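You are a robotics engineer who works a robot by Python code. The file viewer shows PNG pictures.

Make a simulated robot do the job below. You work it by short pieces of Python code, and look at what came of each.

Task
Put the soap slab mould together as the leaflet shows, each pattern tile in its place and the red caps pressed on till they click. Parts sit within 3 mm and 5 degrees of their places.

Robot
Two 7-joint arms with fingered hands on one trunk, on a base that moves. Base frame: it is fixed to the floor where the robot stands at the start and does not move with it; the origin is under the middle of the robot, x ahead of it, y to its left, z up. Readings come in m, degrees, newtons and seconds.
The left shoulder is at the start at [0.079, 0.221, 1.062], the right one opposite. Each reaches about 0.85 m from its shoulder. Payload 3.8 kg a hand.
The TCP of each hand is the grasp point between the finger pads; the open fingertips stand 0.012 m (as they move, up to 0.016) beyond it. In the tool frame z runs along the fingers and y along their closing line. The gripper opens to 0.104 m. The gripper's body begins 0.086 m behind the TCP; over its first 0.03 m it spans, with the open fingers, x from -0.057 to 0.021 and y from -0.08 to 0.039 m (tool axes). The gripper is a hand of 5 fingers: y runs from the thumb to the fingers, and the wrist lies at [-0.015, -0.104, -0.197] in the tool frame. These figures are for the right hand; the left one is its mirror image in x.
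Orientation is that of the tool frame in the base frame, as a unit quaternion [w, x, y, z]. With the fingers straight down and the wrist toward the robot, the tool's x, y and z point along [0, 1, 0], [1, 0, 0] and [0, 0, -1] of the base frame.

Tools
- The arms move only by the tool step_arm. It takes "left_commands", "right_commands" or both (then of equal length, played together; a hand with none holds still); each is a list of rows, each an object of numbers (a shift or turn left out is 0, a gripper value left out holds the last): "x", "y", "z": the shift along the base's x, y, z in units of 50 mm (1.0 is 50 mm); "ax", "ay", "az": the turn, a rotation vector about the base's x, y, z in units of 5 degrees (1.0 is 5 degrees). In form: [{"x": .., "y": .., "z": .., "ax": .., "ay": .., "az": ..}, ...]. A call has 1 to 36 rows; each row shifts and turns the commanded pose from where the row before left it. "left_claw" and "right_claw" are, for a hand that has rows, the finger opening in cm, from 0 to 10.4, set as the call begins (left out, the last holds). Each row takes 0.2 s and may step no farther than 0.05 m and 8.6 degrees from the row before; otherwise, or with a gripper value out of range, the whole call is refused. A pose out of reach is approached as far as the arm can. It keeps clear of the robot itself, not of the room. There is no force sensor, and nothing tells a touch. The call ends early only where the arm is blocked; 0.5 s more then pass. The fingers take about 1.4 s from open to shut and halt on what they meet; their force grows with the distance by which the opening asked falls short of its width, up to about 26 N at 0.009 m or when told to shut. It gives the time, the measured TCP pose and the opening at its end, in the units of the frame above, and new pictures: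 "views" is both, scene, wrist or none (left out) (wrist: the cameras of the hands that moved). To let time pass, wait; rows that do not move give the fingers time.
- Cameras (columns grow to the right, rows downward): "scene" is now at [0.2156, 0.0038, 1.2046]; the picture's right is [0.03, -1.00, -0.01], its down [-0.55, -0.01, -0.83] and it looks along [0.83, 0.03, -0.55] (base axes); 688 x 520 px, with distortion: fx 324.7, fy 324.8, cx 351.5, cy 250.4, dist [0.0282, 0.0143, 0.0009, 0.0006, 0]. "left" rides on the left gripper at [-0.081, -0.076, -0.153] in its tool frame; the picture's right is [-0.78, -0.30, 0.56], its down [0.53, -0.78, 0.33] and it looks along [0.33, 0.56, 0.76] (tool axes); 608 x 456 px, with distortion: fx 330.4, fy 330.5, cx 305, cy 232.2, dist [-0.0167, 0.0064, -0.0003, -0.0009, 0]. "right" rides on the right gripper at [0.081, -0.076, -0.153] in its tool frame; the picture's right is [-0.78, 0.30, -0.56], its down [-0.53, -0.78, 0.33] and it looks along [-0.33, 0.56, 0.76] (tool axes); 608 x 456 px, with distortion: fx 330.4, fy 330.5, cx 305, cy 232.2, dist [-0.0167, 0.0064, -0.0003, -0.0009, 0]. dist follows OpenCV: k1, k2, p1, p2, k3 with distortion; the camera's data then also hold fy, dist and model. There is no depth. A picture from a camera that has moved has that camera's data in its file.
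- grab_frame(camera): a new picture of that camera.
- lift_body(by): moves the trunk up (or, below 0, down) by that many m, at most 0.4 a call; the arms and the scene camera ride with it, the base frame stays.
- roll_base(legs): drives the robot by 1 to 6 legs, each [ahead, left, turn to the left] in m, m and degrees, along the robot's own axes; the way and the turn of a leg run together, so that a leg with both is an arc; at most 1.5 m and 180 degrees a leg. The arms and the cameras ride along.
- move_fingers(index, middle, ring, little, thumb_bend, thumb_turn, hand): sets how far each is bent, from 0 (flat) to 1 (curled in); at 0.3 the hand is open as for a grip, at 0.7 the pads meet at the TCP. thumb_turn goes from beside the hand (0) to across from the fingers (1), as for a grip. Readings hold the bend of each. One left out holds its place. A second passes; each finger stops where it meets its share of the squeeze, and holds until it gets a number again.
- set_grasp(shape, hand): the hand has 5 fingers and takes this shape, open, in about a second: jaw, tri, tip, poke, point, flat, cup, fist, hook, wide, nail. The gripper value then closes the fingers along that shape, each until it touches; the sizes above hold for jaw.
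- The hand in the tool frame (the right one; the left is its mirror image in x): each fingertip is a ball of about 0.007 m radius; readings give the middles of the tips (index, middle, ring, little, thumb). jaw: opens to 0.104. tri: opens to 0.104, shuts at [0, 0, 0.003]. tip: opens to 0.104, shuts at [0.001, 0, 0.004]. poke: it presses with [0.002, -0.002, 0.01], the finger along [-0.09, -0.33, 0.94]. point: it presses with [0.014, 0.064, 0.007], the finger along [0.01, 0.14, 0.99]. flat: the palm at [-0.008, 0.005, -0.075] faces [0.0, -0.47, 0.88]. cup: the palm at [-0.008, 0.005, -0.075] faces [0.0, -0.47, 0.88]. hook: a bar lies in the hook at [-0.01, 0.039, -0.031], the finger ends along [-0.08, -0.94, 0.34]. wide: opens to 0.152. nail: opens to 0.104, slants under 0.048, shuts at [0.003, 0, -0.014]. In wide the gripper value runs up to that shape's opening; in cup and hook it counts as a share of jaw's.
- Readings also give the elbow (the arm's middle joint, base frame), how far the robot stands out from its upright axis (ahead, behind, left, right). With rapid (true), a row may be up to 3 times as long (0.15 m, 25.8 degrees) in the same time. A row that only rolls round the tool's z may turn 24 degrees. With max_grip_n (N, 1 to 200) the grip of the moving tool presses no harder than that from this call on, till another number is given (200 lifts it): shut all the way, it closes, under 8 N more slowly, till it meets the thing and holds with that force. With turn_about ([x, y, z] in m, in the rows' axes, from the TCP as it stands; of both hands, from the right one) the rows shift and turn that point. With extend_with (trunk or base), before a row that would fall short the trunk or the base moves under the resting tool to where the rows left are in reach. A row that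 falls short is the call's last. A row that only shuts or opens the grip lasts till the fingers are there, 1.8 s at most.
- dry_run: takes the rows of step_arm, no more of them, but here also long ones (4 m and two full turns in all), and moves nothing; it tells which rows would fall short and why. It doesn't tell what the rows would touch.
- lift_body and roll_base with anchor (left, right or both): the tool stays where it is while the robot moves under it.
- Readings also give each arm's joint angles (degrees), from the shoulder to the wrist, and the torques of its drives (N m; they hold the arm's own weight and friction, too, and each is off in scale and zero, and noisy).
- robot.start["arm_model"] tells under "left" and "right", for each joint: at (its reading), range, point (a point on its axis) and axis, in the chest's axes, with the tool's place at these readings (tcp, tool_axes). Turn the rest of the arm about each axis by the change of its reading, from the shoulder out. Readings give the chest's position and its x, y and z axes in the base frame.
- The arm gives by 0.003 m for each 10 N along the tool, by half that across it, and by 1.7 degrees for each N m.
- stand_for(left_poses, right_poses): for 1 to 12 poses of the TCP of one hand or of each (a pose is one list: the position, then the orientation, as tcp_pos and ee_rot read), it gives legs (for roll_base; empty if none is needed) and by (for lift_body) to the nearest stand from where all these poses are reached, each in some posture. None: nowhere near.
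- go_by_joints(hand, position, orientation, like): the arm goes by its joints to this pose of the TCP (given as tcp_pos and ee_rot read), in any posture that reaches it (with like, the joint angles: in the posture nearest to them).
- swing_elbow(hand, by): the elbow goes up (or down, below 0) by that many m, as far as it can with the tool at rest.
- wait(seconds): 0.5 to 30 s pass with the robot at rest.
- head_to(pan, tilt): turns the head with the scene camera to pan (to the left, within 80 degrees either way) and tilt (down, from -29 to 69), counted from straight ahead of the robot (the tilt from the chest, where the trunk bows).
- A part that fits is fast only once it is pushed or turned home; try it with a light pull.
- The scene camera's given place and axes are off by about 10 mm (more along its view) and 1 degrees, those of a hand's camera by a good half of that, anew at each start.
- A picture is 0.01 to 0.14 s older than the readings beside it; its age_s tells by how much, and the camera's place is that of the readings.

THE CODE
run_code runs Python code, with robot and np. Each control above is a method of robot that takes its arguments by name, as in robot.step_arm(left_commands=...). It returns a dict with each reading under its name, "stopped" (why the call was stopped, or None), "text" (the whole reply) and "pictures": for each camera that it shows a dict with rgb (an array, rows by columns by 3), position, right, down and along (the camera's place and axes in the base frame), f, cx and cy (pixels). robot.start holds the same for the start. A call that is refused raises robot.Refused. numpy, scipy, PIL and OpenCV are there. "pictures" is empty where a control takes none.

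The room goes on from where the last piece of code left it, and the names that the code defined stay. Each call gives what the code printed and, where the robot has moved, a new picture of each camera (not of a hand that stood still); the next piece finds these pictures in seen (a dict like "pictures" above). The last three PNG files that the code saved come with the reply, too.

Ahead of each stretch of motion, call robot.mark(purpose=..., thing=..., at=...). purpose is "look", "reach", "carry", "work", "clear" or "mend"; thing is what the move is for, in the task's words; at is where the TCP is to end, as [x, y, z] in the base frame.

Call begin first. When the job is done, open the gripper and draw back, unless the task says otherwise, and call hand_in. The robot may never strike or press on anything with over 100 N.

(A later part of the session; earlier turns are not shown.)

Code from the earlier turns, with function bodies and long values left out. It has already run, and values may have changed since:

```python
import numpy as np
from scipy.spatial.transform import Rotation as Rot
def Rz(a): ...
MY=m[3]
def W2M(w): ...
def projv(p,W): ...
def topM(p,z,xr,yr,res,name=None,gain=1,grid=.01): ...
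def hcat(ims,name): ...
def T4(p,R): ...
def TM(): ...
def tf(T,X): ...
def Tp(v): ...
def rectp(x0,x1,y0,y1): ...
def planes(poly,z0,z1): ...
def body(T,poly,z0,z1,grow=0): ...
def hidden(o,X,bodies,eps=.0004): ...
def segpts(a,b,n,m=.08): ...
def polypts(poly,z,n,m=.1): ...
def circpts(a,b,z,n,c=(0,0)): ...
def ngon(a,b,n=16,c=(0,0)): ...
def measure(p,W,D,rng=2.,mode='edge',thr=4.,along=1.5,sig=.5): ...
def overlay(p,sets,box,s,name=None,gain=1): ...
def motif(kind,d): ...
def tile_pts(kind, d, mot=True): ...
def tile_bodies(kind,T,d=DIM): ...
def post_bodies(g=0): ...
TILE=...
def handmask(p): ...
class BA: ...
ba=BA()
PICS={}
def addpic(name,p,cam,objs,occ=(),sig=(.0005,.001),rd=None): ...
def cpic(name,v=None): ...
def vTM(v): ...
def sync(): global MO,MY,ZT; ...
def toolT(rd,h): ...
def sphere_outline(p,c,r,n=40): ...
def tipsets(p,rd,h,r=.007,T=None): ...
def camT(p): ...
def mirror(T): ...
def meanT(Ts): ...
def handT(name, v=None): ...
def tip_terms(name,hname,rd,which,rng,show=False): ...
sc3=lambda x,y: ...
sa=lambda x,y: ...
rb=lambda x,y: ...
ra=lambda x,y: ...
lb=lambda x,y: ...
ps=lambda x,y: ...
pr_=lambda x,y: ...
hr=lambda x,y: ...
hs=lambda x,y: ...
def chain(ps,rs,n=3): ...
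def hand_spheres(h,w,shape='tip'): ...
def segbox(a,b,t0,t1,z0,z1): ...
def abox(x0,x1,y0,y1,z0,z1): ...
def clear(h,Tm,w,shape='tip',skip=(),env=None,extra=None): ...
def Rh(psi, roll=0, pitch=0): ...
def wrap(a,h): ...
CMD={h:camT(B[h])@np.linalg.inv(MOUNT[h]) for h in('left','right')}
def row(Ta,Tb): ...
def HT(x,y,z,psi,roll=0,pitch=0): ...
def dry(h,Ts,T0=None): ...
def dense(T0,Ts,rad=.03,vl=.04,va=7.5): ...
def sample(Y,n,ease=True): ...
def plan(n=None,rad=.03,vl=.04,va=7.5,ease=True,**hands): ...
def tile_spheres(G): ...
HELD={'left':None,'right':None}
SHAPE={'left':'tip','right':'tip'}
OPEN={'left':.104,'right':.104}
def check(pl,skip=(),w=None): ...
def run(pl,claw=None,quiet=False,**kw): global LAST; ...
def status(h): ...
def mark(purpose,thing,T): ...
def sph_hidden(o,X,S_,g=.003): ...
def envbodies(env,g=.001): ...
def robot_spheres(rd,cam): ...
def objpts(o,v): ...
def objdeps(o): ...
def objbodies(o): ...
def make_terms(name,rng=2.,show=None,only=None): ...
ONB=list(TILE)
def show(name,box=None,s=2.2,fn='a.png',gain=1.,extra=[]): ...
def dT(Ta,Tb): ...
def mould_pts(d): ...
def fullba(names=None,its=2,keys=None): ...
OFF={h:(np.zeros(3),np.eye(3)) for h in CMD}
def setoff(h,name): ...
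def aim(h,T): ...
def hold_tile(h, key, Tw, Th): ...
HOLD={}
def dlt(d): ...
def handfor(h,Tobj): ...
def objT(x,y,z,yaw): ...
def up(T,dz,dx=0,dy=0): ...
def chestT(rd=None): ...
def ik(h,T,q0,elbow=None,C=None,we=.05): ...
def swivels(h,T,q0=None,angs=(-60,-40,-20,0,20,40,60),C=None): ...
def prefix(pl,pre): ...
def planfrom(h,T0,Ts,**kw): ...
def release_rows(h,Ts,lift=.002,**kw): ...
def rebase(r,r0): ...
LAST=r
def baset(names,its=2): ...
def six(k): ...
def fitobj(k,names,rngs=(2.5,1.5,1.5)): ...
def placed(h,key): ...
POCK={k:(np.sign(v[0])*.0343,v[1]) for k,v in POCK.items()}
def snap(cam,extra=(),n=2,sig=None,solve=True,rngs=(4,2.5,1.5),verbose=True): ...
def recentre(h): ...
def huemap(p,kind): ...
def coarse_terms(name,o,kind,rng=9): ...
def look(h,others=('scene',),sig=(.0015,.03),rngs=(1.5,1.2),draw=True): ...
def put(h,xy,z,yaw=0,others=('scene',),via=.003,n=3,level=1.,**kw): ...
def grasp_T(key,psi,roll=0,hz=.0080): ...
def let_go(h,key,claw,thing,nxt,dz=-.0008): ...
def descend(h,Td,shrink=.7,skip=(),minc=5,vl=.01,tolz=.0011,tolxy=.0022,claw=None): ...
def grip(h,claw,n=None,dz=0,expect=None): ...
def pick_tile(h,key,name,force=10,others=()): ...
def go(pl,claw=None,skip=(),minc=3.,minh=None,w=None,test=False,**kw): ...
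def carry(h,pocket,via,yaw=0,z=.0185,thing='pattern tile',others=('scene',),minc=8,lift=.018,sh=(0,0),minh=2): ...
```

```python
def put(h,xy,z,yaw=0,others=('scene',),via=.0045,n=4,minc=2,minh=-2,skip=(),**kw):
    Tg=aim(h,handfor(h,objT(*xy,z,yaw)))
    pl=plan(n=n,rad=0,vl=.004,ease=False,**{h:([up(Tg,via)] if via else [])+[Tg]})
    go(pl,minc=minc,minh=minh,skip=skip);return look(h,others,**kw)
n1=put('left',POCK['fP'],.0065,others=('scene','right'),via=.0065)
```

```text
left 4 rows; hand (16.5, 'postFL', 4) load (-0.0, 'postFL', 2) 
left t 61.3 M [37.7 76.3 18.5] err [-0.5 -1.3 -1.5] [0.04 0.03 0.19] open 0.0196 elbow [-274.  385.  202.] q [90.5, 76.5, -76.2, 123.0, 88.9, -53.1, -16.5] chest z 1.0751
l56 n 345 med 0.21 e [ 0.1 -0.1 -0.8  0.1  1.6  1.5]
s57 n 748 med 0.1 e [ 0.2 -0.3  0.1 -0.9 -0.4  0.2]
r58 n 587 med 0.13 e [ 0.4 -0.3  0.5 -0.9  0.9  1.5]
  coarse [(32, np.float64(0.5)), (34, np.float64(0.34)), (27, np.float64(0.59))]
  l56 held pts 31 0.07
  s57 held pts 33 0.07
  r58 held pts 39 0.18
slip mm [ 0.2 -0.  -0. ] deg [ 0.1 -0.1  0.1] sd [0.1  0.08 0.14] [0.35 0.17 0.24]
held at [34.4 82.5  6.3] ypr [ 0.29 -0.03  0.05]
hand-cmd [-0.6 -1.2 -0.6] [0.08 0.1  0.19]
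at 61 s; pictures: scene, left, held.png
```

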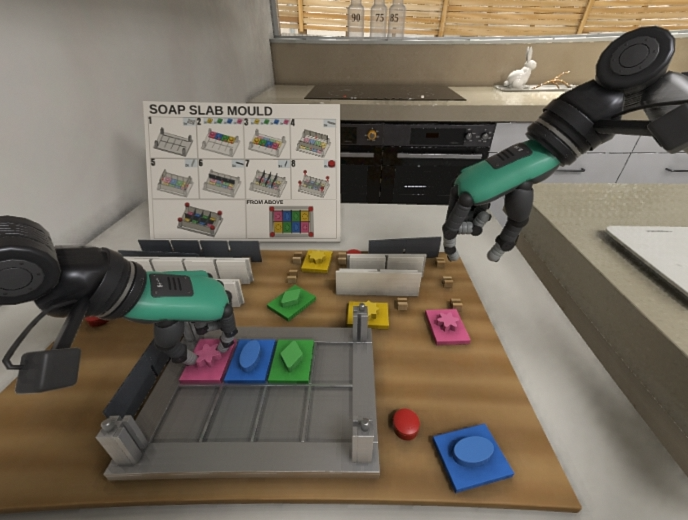

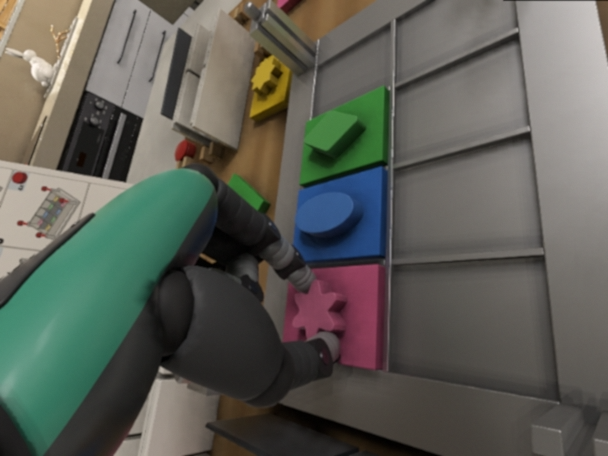

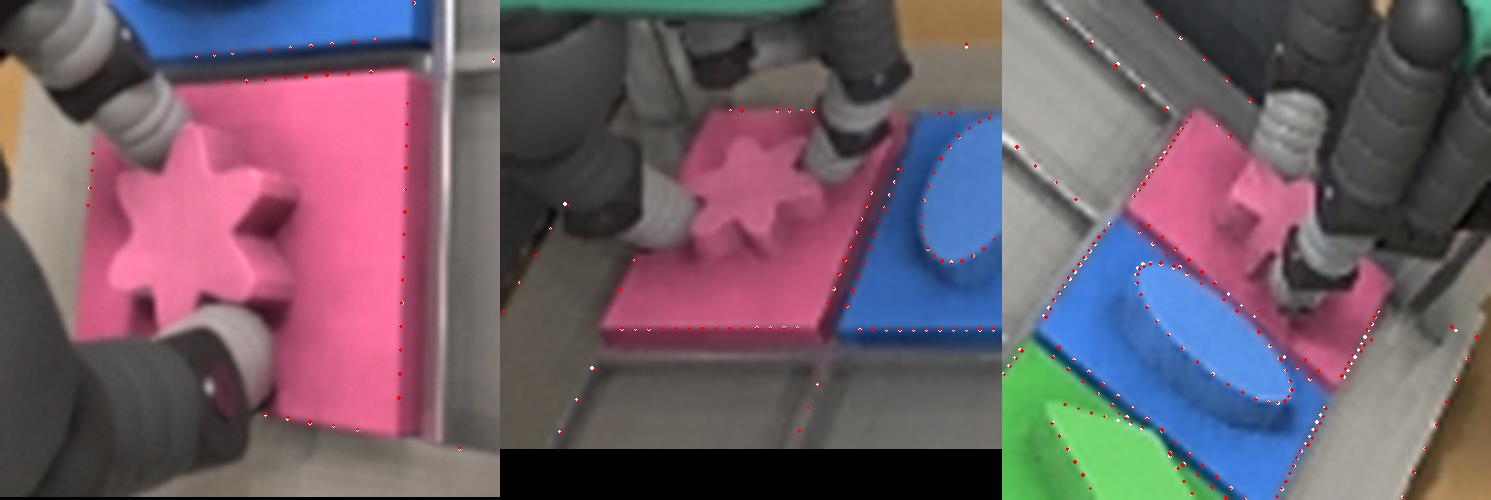

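```python
psi=TILE['Y1'][3]+22.5;Td=grasp_T('Y1',psi,0,.0092)
k=let_go('left','P1',4.8,'pink pattern tile',up(CMD['left'],.08),dz=0)
OFF['left']=(Rz(MY)@np.array([0,-.0012,.0]),np.eye(3))
Tg=aim('left',up(Td,.02))
mark('reach','yellow pattern tile',Td)
go(plan(left=[up(CMD['left'],.085,-.004,-.006),up(Tg,.075,-.05,.02),up(Tg,.03),Tg],rad=.04),{'left':4.4},minc=8)
n1=snap('left');n2=snap('scene');n3=snap('right');fitobj(k,[n2,n3]);setoff('left',n1);show(n1,(200,100,608,456),3.5,'c.png',1.5)
```

```text
left t 63.0 M [37.5 76.5 18.5] err [-0.7 -1.2 -1.5] [0.04 0.03 0.19] open 0.0487 elbow [-274.  385.  202.] q [90.5, 76.5, -76.2, 123.0, 88.9, -53.1, -16.5] chest z 1.0751
tips [0.0003 0.0312 0.0039] [ 0.0092 -0.0034 -0.0487] [ 0.0251 -0.007  -0.0562] [ 0.0005 -0.0332  0.0025] [0.5, 0.93, 0.96, 0.96, 0.51, 1.0]
left 17 rows; hand (19.6, 'postFL', 1) load (99, '', 0) 
left t 67.6 M [280.5 -38.8  26.2] err [ 0.5 -3.  -0.7] [ 0.    0.   -0.09] open 0.0431 elbow [-84. 148. 210.] q [102.4, 14.6, -84.9, 56.5, 53.5, -75.1, 63.6] chest z 1.072
l59 n 59 med 0.12 e [ 0.2  0.3  0.5 -0.7  1.3  0.2]
s60 n 828 med 0.11 e [ 0.1 -0.3  0.1 -0.7 -0.2  0.1]
r61 n 664 med 0.12 e [ 0.5 -0.5  0.4 -1.1  0.8  1.5]
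P1p58 [34.5 82.5  6.4] [0.68 0.07 0.19] sd [0.11 0.16 0.17] [0.28 0.26 0.24] [np.float64(0.06), np.float64(0.18)]
hand-cmd [ 0.1 -2.6  0.1] [-0.01 -0.01 -0.02]
at 68 s; pictures: scene, left, c.png
```

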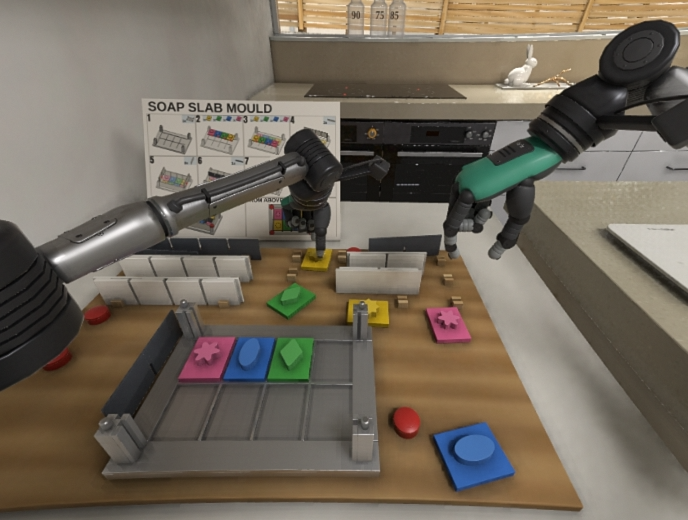

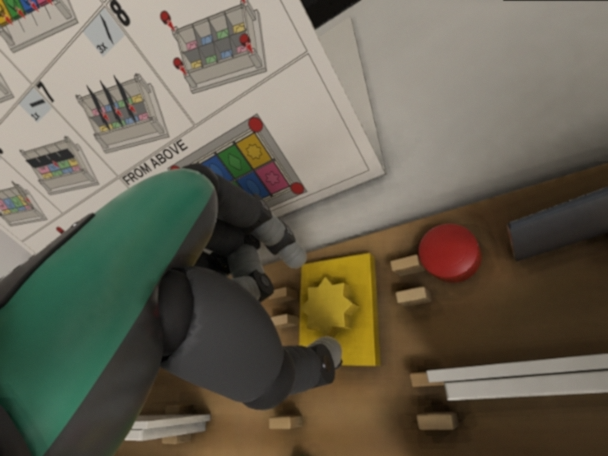

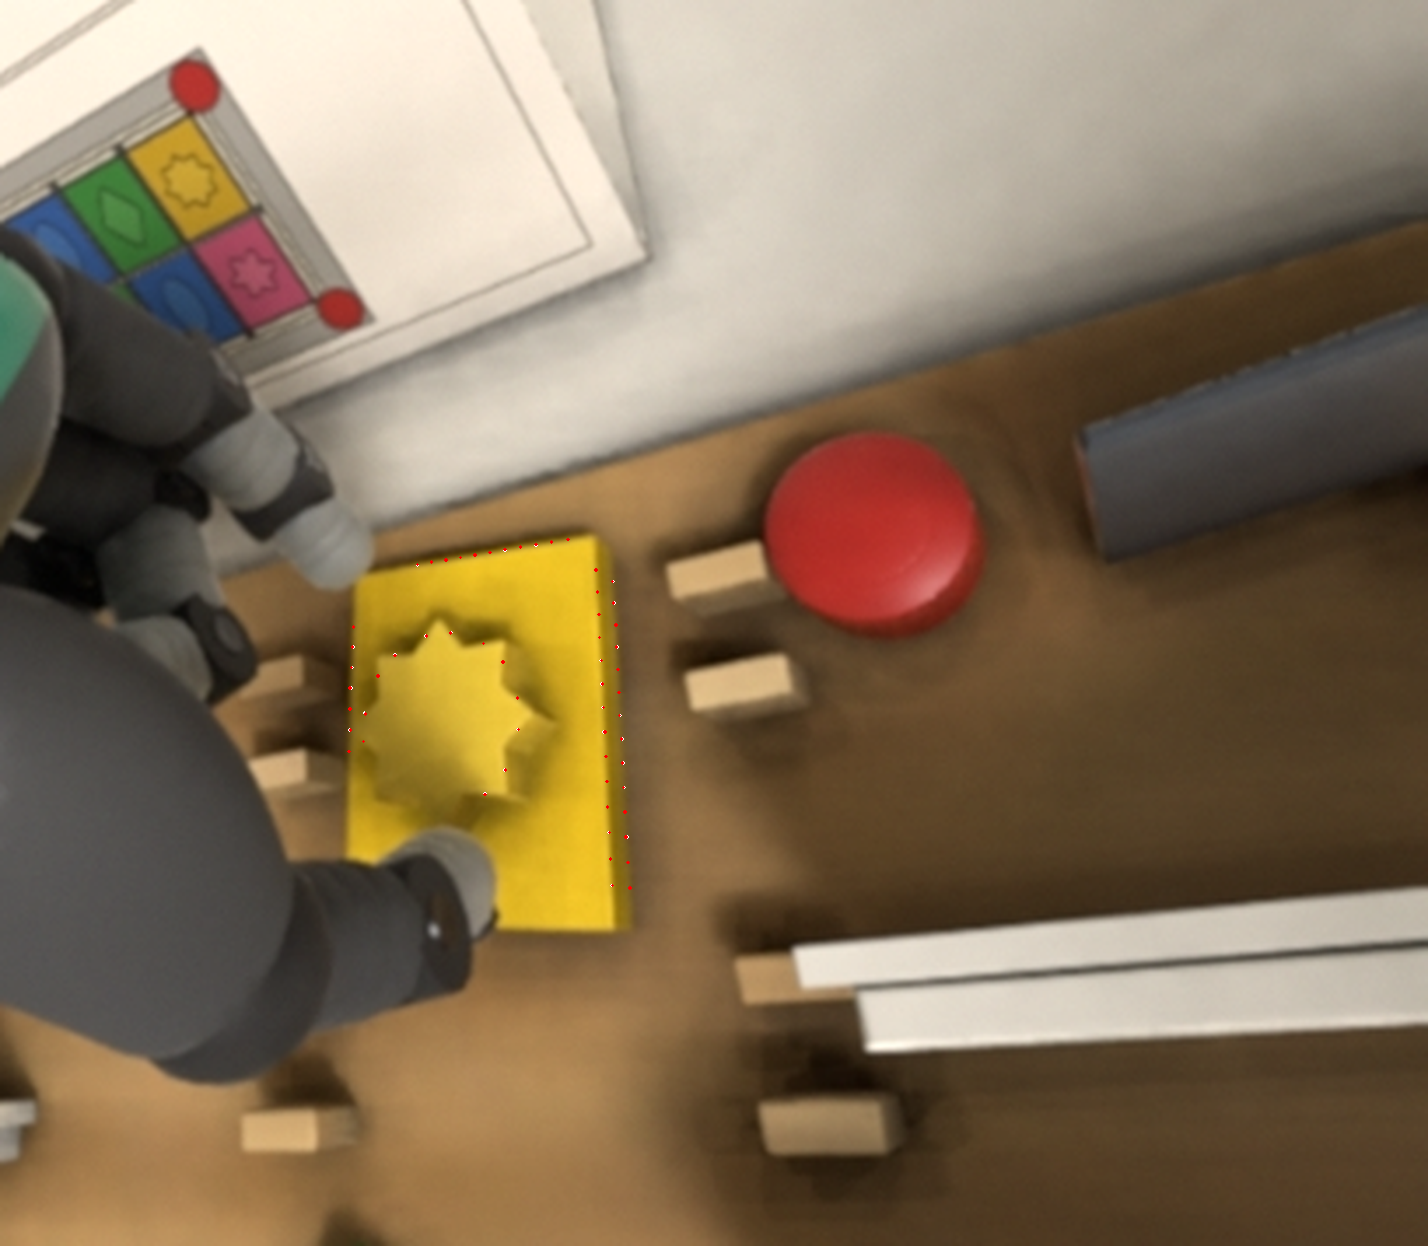

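```python
n1=descend('left',Td);n1=pick_tile('left','Y1',n1,others=('scene',))
```

```text
left 4 rows; hand (19.4, 'rack0', 4) load (99, '', 0) 
left t 68.8 M [280.2 -35.5   7.1] err [ 0.2 -1.1  0.2] [-0.01 -0.01 -0.11] open 0.0431 elbow [-86. 148. 199.] q [100.6, 15.0, -85.3, 56.9, 52.2, -73.7, 64.5] chest z 1.072
l62 n 58 med 0.11 e [-0.4  0.5 -0.6 -0.8  0.5  1. ]
at grasp [-0.4  0.4  0.3] [-0.1   0.13  0.01]
left t 69.9 M [280.2 -35.6   7.2] err [ 0.2 -1.2  0.3] [-0.01 -0.01 -0.11] open 0.0285 elbow [-84. 150. 201.] q [100.6, 15.0, -85.3, 56.9, 52.2, -73.7, 64.5] chest z 1.072
tips [0.001  0.0196 0.0035] [ 0.0077 -0.0028 -0.048 ] [ 0.0251 -0.0071 -0.0569] [-0.0005 -0.023   0.0032] [0.59, 0.94, 0.96, 0.98, 0.59, 1.0]
l63 n 1 med 0.0 e [0. 0. 0. 0. 0. 0.]
s64 n 780 med 0.1 e [ 0.1 -0.3 -0.1 -0.5 -0.3  0.3]
  coarse [(35, np.float64(0.49)), (44, np.float64(0.74))]
  l63 held pts 51 0.09
  s64 held pts 44 0.18
slip mm [ 1.2  0.8 -0.2] deg [ 0.3 -0.5  0. ] sd [0.16 0.19 0.37] [0.25 0.31 0.19]
held at [280.5 -36.9  -6.1] ypr [-5.5  -0.59  0.32]
hand-cmd [ 0.7 -2.3  0.3] [-0.11  0.03  0.01]
tips on tile [[18.1, 8.8, 9.5], [-20.7, -8.9, 10.4]]
at 70 s; pictures: scene, left, held.png
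```

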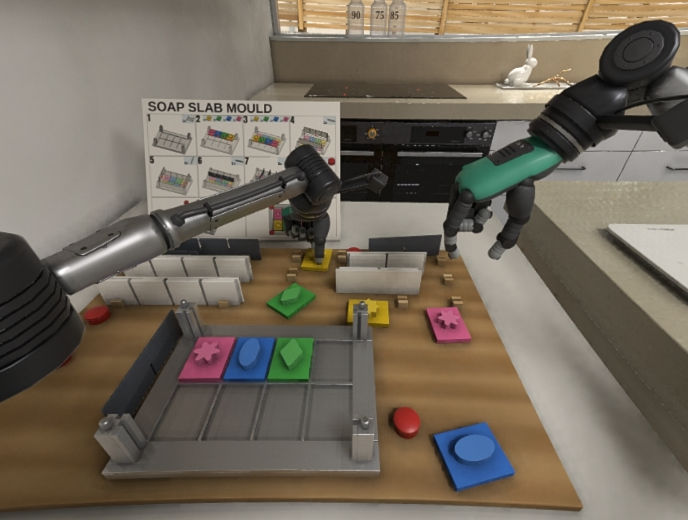

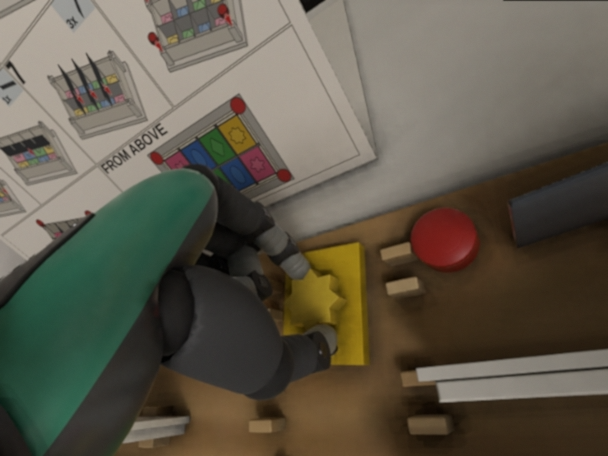

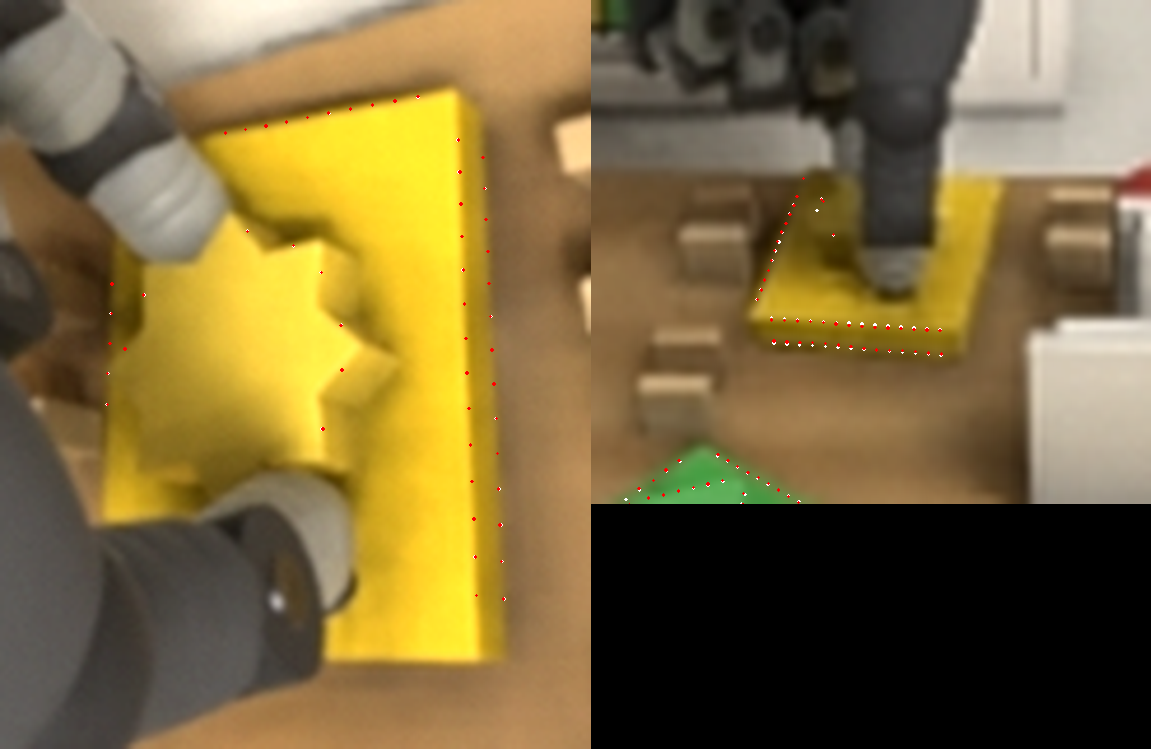

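```python
OFF['left']=(Rz(MY)@np.array([0,-.0015,.0003]),np.eye(3))
n1=carry('left','fY',lambda c,g:[up(c,.035,-.005),up(g,.045,.05,.035),up(g,.03,-.003,.008)],thing='yellow pattern tile',others=('scene','right'),minc=6,sh=(-.002,.002))
def sane(h,xy,tol=.005,tola=3.5):
    Tm=HOLD[h]['Tm'];a=Rot.from_matrix(Tm[:3,:3]).as_euler('ZYX',degrees=True);a[0]=(a[0]+90)%180-90
    if np.abs(Tm[:2,3]-xy).max()>tol or np.abs(a).max()>tola: raise RuntimeError('check')
sane('left',POCK['fY'])
n1=put('left',POCK['fY'],.0065,others=('scene','right'),via=.0065)
```

```text
left 3 rows; hand (18.3, 'rack0', 1) load (3.6, 'rack0', 1) 
left t 71.0 M [280.7 -36.7  23.8] err [ 0.7 -2.4 -1.1] [-0.07 -0.1   0.05] open 0.0278 elbow [-85. 147. 207.] q [101.9, 15.0, -84.2, 56.9, 52.8, -75.2, 63.5] chest z 1.072
left 11 rows; hand (27.4, 'rack0', 1) load (5.4, 'postFR', 11) 
hands apart 0.044
left t 73.7 M [ 32.3 -79.5  31.9] err [-0.3 -0.9  0.4] [0.14 0.07 0.07] open 0.0278 elbow [-105.  221.  237.] q [108.5, 29.5, -91.8, 117.1, 59.7, -101.3, 108.4] chest z 1.0729
l65 n 215 med 0.14 e [ 1.6 -0.7  0.1 -1.4  0.4  0.3]
s66 n 419 med 0.11 e [ 0.2  0.1 -0.1  0.3 -0.4  0.3]
r67 n 363 med 0.11 e [ 0.6 -0.3  0.6 -0.6  0.4  1.5]
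  coarse [(33, np.float64(0.22)), (26, np.float64(0.46)), (37, np.float64(0.5))]
  l65 held pts 52 0.13
  s66 held pts 37 0.07
  r67 held pts 48 0.12
slip mm [-0.1  0.1 -0.2] deg [0.5 0.6 0.6] sd [0.1  0.11 0.2 ] [0.22 0.24 0.17]
held at [ 30.9 -81.3  18.7] ypr [0.68 0.85 0.5 ]
hand-cmd [-1.2 -2.4  0.7] [0.03 0.28 0.11]
left 4 rows; hand (28.7, 'postFR', 4) load (2.3, 'postFR', 2) 
left t 74.8 M [ 35.4 -81.   19.2] err [-0.4 -1.4 -0. ] [-0.11  0.29  0.02] open 0.0278 elbow [-105.  225.  228.] q [107.2, 30.0, -92.8, 117.3, 57.2, -99.3, 108.5] chest z 1.0729
l68 n 199 med 0.16 e [-0.3 -1.4  0.1 -1.7  2.7  1.3]
s69 n 352 med 0.1 e [ 0.2  0.3 -0.2  0.8 -0.5  0.3]
r70 n 355 med 0.12 e [ 0.5 -0.1  0.5 -0.3  0.6  1.7]
  coarse [(13, np.float64(0.07)), (5, np.float64(0.73)), (16, np.float64(0.51))]
  l68 held pts 41 0.07
  s69 held pts 23 0.06
  r70 held pts 40 0.08
slip mm [-0.1 -0.1  0.4] deg [ 0.3 -0.1 -0.3] sd [0.07 0.1  0.17] [0.25 0.25 0.18]
held at [ 34.8 -82.8   6.7] ypr [-0.38  0.07  0.1 ]
hand-cmd [-0.6 -2.6  0.5] [-0.2   0.41 -0.01]
at 75 s; pictures: scene, left, held.png
```

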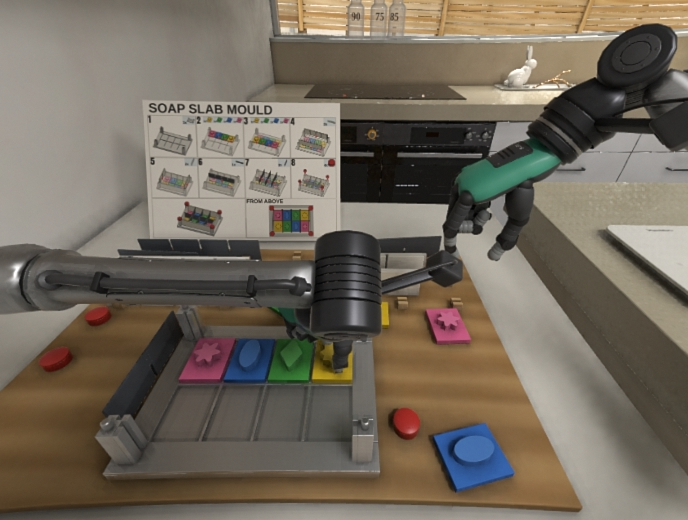

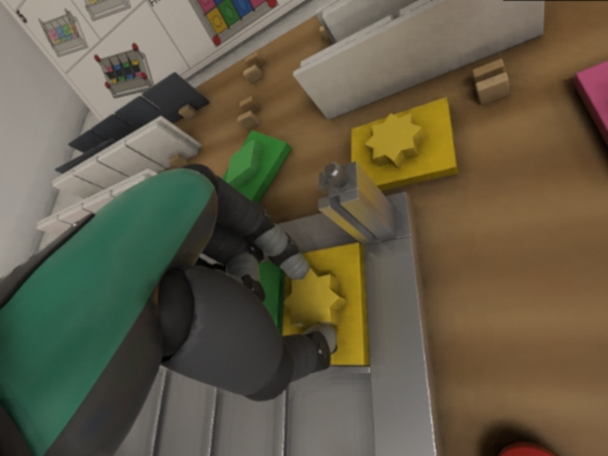

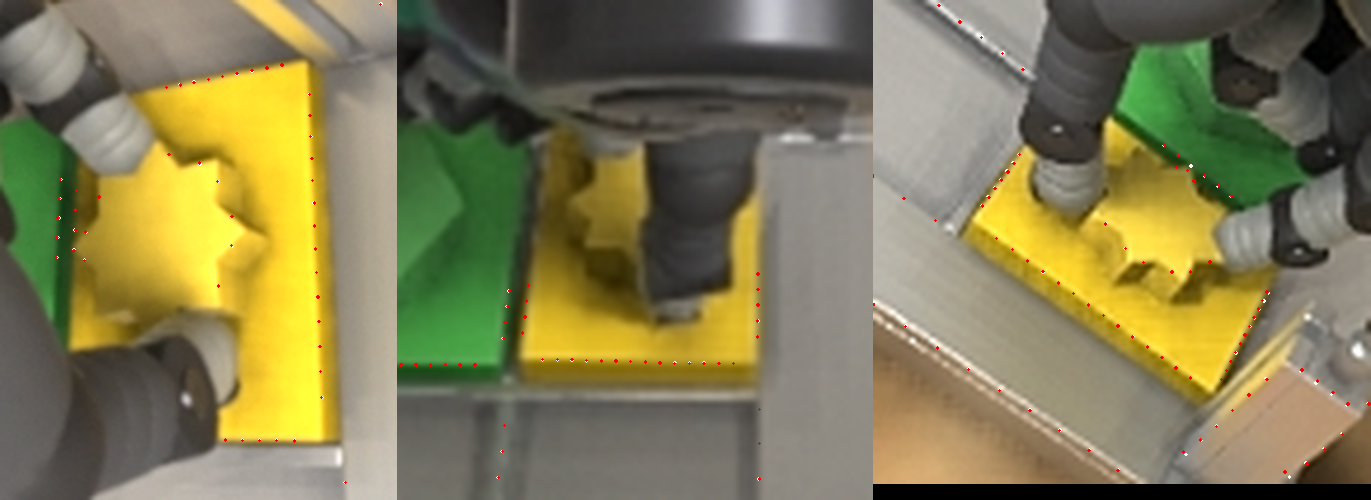

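```python
print('Y2 right',dry('right',[grasp_T('Y2',109.7),HT(.1,-.1,.11,70),HT(-.034,.0825,.1,22.5),HT(-.034,.0825,.019,22.5)]))
k=let_go('left','Y1',4.4,'yellow pattern tile',up(CMD['left'],.08),dz=-.001)
TdL=grasp_T('G1',TILE['G1'][3]-57.7,0,.0090);TdR=grasp_T('P2',TILE['P2'][3],-8,.0090)
OFF['left']=(Rz(MY)@np.array([0,-.002,.0]),np.eye(3));OFF['right']=(Rz(MY)@np.array([-.0007,-.0005,.0003]),np.eye(3))
Tg=aim('left',up(TdL,.02));Tr=aim('right',up(TdR,.02))
mark('reach','green pattern tile',TdL)
go(plan(left=[up(CMD['left'],.06,0,.005),up(Tg,.06,-.03,0)@T4([0,0,0],Rz(-30)),Tg],right=[up(Tr,.04),Tr],rad=.04),{'left':3.7,'right':4.2},minc=8)
n1=snap('left');n2=snap('scene');n3=snap('right');fitobj(k,[n2,n3]);setoff('left',n1);setoff('right',n3)
```

```text
Y2 right right hand would fall short: row 3, 4 (row 3: the arm would meet the other arm; short by 0.089 m and 19.0 degrees; the last pose is in reach with the trunk moved by 0.05 m; with extend_with the robot looks for a place from which the rows are in reach)
left t 75.5 M [ 35.4 -81.2  18.9] err [-0.4 -1.6  0.7] [-0.11  0.29 -0.14] open 0.0297 elbow [-105.  225.  228.] q [107.1, 30.0, -92.8, 117.3, 57.1, -99.3, 108.5] chest z 1.0729
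tips [0.0011 0.0222 0.0041] [ 0.0083 -0.0023 -0.0578] [ 0.025  -0.0045 -0.066 ] [ 0.     -0.0252  0.0023] [0.57, 1.0, 1.0, 1.0, 0.58, 1.0]
left 19 rows; hand (30.0, 'postFR', 1) load (99, '', 0) 
right 19 rows; hand (19.6, 'rack5', 19) load (99, '', 0) 
left t 80.1 M [158.9  -5.9  25.7] err [-1.5 -2.8 -1. ] [-0.    0.11  0.18] open 0.0358 elbow [-115.  239.  189.] q [96.8, 33.2, -75.8, 63.7, 113.5, -80.1, -64.9] chest z 1.0734
right t 80.1 M [ 110.3 -256.4   26.7] err [-1.  -2.7  0.3] [ 0.03  0.13 -0.08] open 0.0417 elbow [-171. -522.  159.] q [86.5, 44.3, -69.0, 111.0, 46.8, -87.1, 52.3] chest z 1.0734
l71 n 462 med 0.27 e [-0.6 -1.2 -0.6 -2.   2.1 -0.1]
s72 n 808 med 0.11 e [ 0.2 -0.2 -0.2 -0.1 -0.4  0.2]
r73 n 158 med 0.1 e [0.7 0.2 0.1 1.2 1.1 0.6]
Y1p70 [ 34.6 -82.7   6.5] [-0.51  0.19 -0.25] sd [0.8  0.11 1.02] [0.32 0.62 0.34] [np.float64(0.06)]
hand-cmd [-2.1 -1.1  0.3] [0.08 0.12 0.18]
hand-cmd [-0.1 -1.7 -0.5] [ 0.03  0.15 -0.04]
at 80 s; pictures: scene, right, left
```

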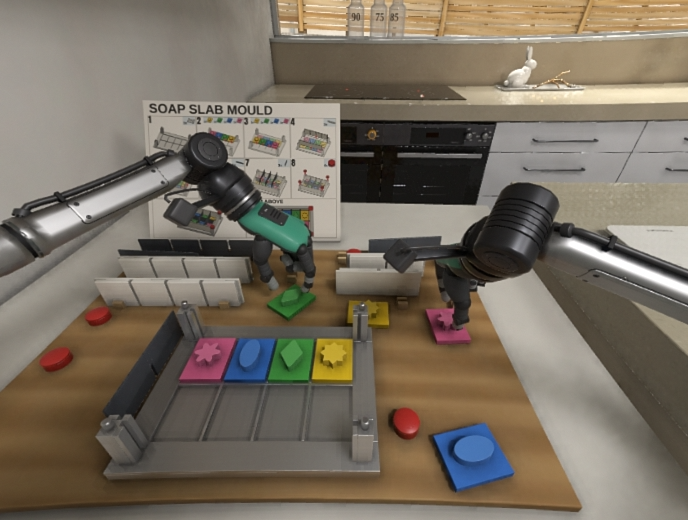

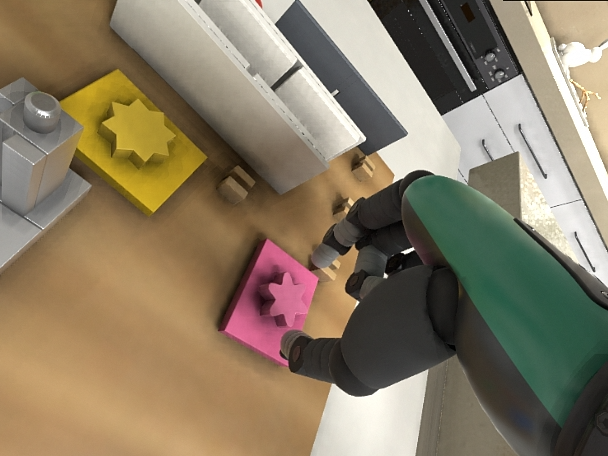

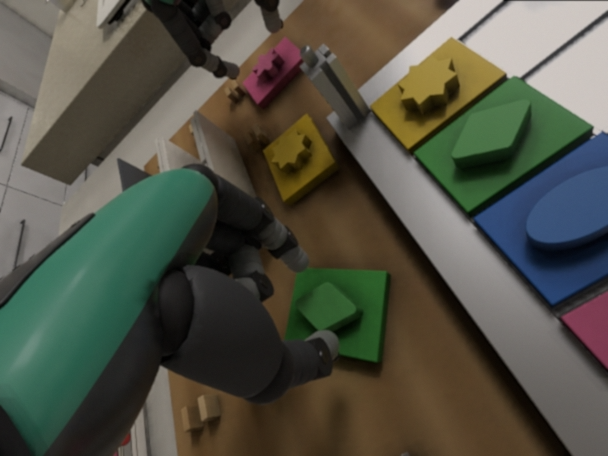

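```python
def let_go(h,key,claw,thing,nxt):
    mark('clear',thing,nxt);grip(h,claw)
    for i in range(2):
        if LAST[h+'_opening']<claw/100-.004: run({h:[CMD[h].copy()]*2})
    OPEN[h]=claw/100;return placed(h,key) if key else None
fitobj(k,[n1,n2])
n1=descend('left',TdL);n1=pick_tile('left','G1',n1,others=('scene',))
OFF['left']=(Rz(MY)@np.array([-.0005,-.0012,.0003]),np.eye(3))
n1=carry('left','nG',lambda c,g:[up(c,.045,-.01),up(g,.04,.01)],thing='green pattern tile',others=('scene',),minc=6,sh=(-.001,0))
sane('left',POCK['nG'])
n1=put('left',POCK['nG'],.0062,others=('scene',),via=.0065)
```

```text
Y1p70 [ 34.8 -82.7   6.3] [-0.29  0.48 -0.25] sd [0.04 0.07 0.08] [0.14 0.18 0.15] [np.float64(0.06), np.float64(0.08)]
left 4 rows; hand (31.9, 'SW1', 4) load (99, '', 0) 
left t 81.3 M [161.8  -7.5   7.7] err [-0.7 -3.5  1.1] [-0.03  0.12  0.11] open 0.0358 elbow [-111.  236.  181.] q [95.1, 32.2, -75.8, 62.2, 112.7, -79.1, -66.7] chest z 1.0731
l74 n 430 med 0.22 e [ 0.8 -1.5 -0.9 -3.1  1.4  0.1]
at grasp [ 2.  -0.5  1.5] [ 0.09 -0.04 -0.1 ]
hand-cmd [-0.2 -1.6  1.7] [0.17 0.08 0.08]
left 1 rows; hand (32.1, 'SW1', 1) load (99, '', 0) 
left t 81.9 M [160.8  -7.8   6.8] err [ 0.3 -4.3  1.7] [ 0.06 -0.04  0.01] open 0.0358 elbow [-115.  237.  184.] q [94.8, 32.8, -75.7, 63.2, 112.6, -78.8, -66.4] chest z 1.0732
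l75 n 431 med 0.21 e [-0.1 -2.2 -1.  -3.7  3.   1.5]
at grasp [-0.5 -0.3  0.3] [ 0.04 -0.1  -0.04]
left t 82.6 M [160.7  -7.8   7.1] err [ 0.2 -4.3  2. ] [-0.06  0.07 -0.1 ] open 0.0213 elbow [-115.  237.  184.] q [94.8, 32.8, -75.7, 63.2, 112.7, -78.8, -66.4] chest z 1.0732
tips [0.0001 0.0185 0.0041] [ 0.0089 -0.0035 -0.0469] [ 0.0247 -0.0069 -0.056 ] [ 0.0001 -0.02    0.0023] [0.6, 0.93, 0.95, 0.96, 0.6, 1.0]
l76 n 371 med 0.3 e [-0.1 -2.3 -0.9 -3.9  3.3  1.8]
s77 n 713 med 0.1 e [ 0.4 -0.  -0.1 -0.2 -0.6  0.4]
  coarse [(33, np.float64(0.45)), (40, np.float64(0.51))]
  l76 held pts 52 0.1
  s77 held pts 78 0.09
slip mm [ 0.4 -0.3 -0.3] deg [0.4 0.1 0.2] sd [0.11 0.08 0.19] [0.29 0.18 0.19]
held at [160.4  -5.2  -5.9] ypr [-36.91   0.08   0.39]
hand-cmd [-0.8 -1.9  2.2] [ 0.18 -0.01 -0.  ]
tips on tile [[9.5, -16.1, 9.2], [-10.9, 16.5, 10.8]]
left 3 rows; hand (32.5, 'SW1', 1) load (9.3, 'rack1', 1) 
left t 83.7 M [160.6  -5.4  22.4] err [ 0.1 -1.9 -0.7] [ 0.06  0.07 -0.1 ] open 0.0208 elbow [-112.  239.  190.] q [96.2, 32.7, -74.9, 63.2, 112.7, -80.4, -65.3] chest z 1.0731
left 10 rows; hand (39.6, 'SW1', 1) load (14.5, 'rack1', 1) 
left t 86.4 M [-36.9  25.5  29.9] err [-1.7 -2.8 -1.5] [-0.03  0.13  0.09] open 0.0001 elbow [-277.  386.  207.] q [94.8, 77.5, -78.2, 134.5, 90.5, -56.2, 0.5] chest z 1.0734
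Traceback (most recent call last):
  File "code62", line 10, in <module>
    n1=carry('left','nG',lambda c,g:[up(c,.045,-.01),up(g,.04,.01)],thing='green pattern tile',others=('scene',),minc=6,sh=(-.001,0))
  File "code56", line 27, in carry
    if LAST[h+'_opening']<w0-.007: raise RuntimeError('lost')
                                   ^^^^^^^^^^^^^^^^^^^^^^^^^^
RuntimeError: lost
at 86 s; pictures: scene, left, held.png
```

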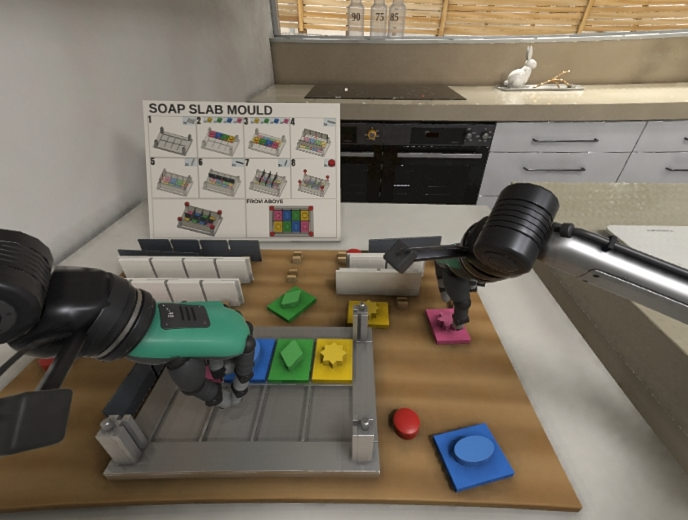

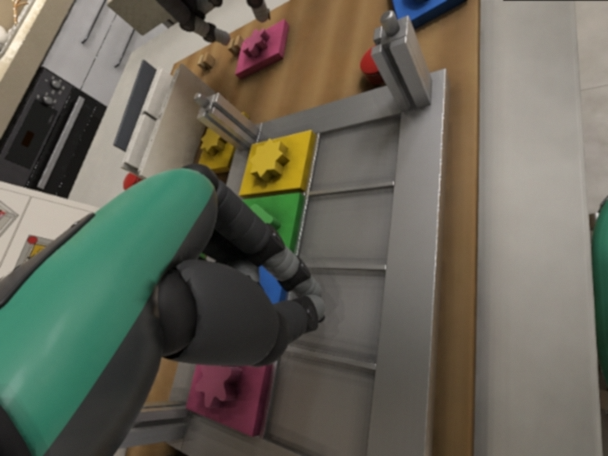

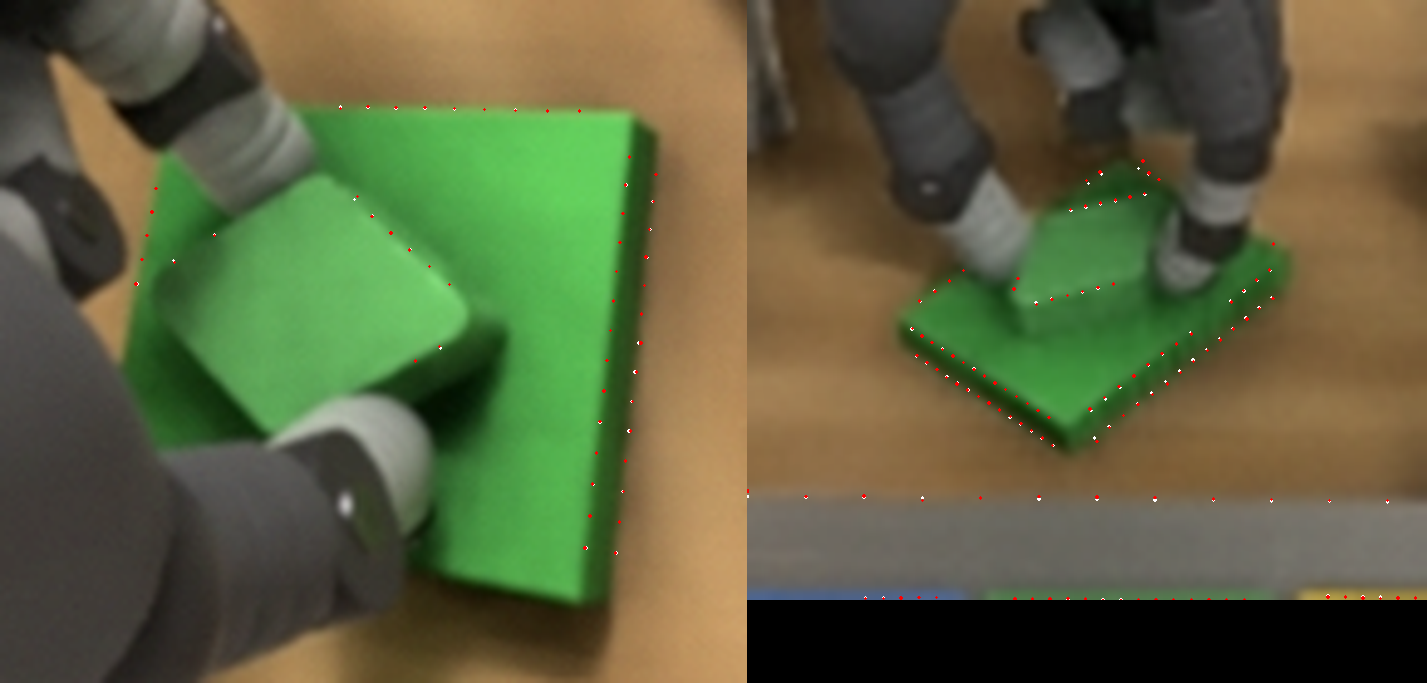

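```python
HELD['left']=None
def refind(old,new,names,guess=None):
    ba.par(new,ba.v[old].copy() if guess is None else guess,[.01,.01,10]);ONB.append(new);TILE[new]=[0,0,0,0]
    for n in names: PICS[n]['objs'].append(new)
    for i in range(3): ba.solve(sum([coarse_terms(n,new,new[0]) for n in names],[]),[new])
    for rng in(1.5,1.5): ba.solve(sum([make_terms(n,rng,only=[new]) for n in names],[]),[new])
    sync();print(new,np.array(TILE[new]))
n2=snap('scene');refind('G1','G1b',[n2]);show(n2,(250,270,340,330),8,'a.png',1.3)
def grasp_T(key,psi,roll=0,hz=.0088,pitch=None):
    x,y,z,_=TILE[key];R=Rh(psi,roll,-2.4 if pitch is None else pitch);return TM()@T4(np.array([x,y,z+hz])-R@[0,0,.0033],R)
TdL=grasp_T('G1b',TILE['G1b'][3]-57.7,0,.0086)
print(W2M(tf(TdL,[[0,.019,.0041],[0,-.019,.0025]])))
```

```text
s78 n 529 med 0.12 e [ 0.1 -0.1 -0.2 -0.3 -0.2  0.1]
G1b [  0.1549  -0.0066  -0.0058 -36.6403]
[[ 0.1535 -0.0255  0.0028]
 [ 0.1564  0.0124  0.0028]]
at 86 s; pictures: a.png
```

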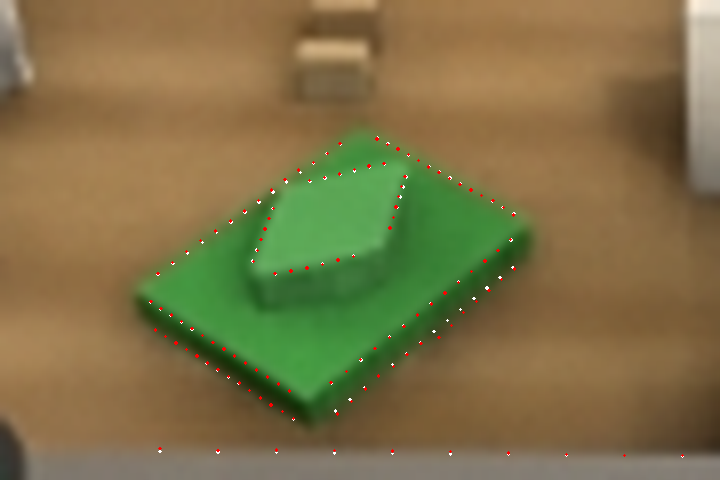

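```python
def descend(h,Td,skip=(),minc=5,vl=.01,tolz=.001,tolxy=.0022,claw=None,lag=.0007):
    go(plan(vl=vl,**{h:[aim(h,up(Td,-lag))]}),claw,minc=minc,skip=skip);n=snap(h);d=dT(handT(n),Td);print('at grasp',*d)
    if abs(d[0][2])>tolz*1000 or np.abs(d[0][:2]).max()>tolxy*1000:
        setoff(h,n);go(plan(n=1,**{h:[aim(h,Td)]}),minc=0,skip=skip);n=snap(h);print('at grasp',*dT(handT(n),Td))
    return n
OFF['left']=(Rz(MY)@np.array([-.0005,-.0015,.0005]),np.eye(3));Tg=aim('left',up(TdL,.018))
mark('mend','green pattern tile',TdL)
go(plan(left=[up(CMD['left'],.025,.02),up(Tg,.03,-.04),Tg],rad=.04),{'left':3.6},minc=8);n1=snap('left');setoff('left',n1)
n1=descend('left',TdL);n1=pick_tile('left','G1b',n1,force=6,others=('scene',))
```

```text
left 9 rows; hand (37.8, 'SW1', 9) load (99, '', 0) 
left t 88.6 M [155.3  -9.9  24.2] err [-0.2 -4.9  0.7] [-0.13 -0.06 -0.11] open 0.0346 elbow [-117.  247.  186.] q [95.9, 34.7, -75.4, 65.7, 115.2, -78.4, -65.2] chest z 1.0731
l79 n 454 med 0.18 e [-0.9 -1.  -0.7 -1.8  3.3  1.1]
hand-cmd [-0.5 -2.7  1. ] [ 0.12 -0.15 -0.08]
left 4 rows; hand (33.1, 'LW1', 4) load (99, '', 0) 
left t 89.7 M [156.2  -6.6   6.5] err [ 0.8 -2.9  2.2] [ 0.09 -0.09 -0.09] open 0.0351 elbow [-115.  245.  179.] q [94.2, 34.5, -75.3, 64.9, 114.6, -77.7, -66.4] chest z 1.0722
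l80 n 436 med 0.22 e [ 0.1 -0.1 -0.5 -1.1  3.7  0.1]
at grasp [0.5 0.9 2.1] [0.18 0.17 0.05]
hand-cmd [ 0.  -1.8  3.8] [ 0.29  0.02 -0.03]
left 1 rows; hand (33.0, 'LW1', 1) load (99, '', 0) 
left t 90.3 M [155.5  -7.6   6.6] err [ 0.6 -3.   4.3] [ 0.38  0.08 -0.04] open 0.0353 elbow [-115.  245.  179.] q [94.2, 34.5, -75.4, 65.2, 114.4, -77.5, -66.1] chest z 1.0722
l81 n 434 med 0.23 e [-0.2  0.  -0.9 -4.2  2.3 -0.4]
at grasp [-0.   0.4  1.9] [ 0.33 -0.07  0.12]
left t 91.4 M [155.3  -5.7   7.3] err [ 0.4 -1.1  5. ] [ 0.28 -0.15  0.08] open 0.0218 elbow [-119.  244.  181.] q [94.1, 34.6, -75.3, 65.3, 114.4, -77.4, -66.2] chest z 1.0722
tips [0.0008 0.0188 0.0038] [ 0.0086 -0.0029 -0.0477] [ 0.0249 -0.0066 -0.0556] [-0.0001 -0.0202  0.0047] [0.6, 0.93, 0.95, 0.96, 0.62, 1.0]
l82 n 373 med 0.3 e [-0.2 -1.7  0.6 -4.1  1.3  0.5]
s83 n 715 med 0.1 e [ 0.3 -0.  -0.1 -0.3 -0.6  0.4]
  coarse [(28, np.float64(0.23)), (39, np.float64(0.47))]
  l82 held pts 52 0.08
  s83 held pts 81 0.09
slip mm [ 0.4 -1.6 -0.3] deg [0.4 0.3 0. ] sd [0.11 0.07 0.19] [0.27 0.22 0.18]
held at [154.9  -6.9  -5.8] ypr [-36.54   0.08   0.4 ]
hand-cmd [ 0.5 -0.9  5.9] [ 0.52 -0.22  0.16]
tips on tile [[10.4, -14.0, 11.1], [-11.2, 18.3, 8.5]]
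at 91 s; pictures: scene, left, held.png
```

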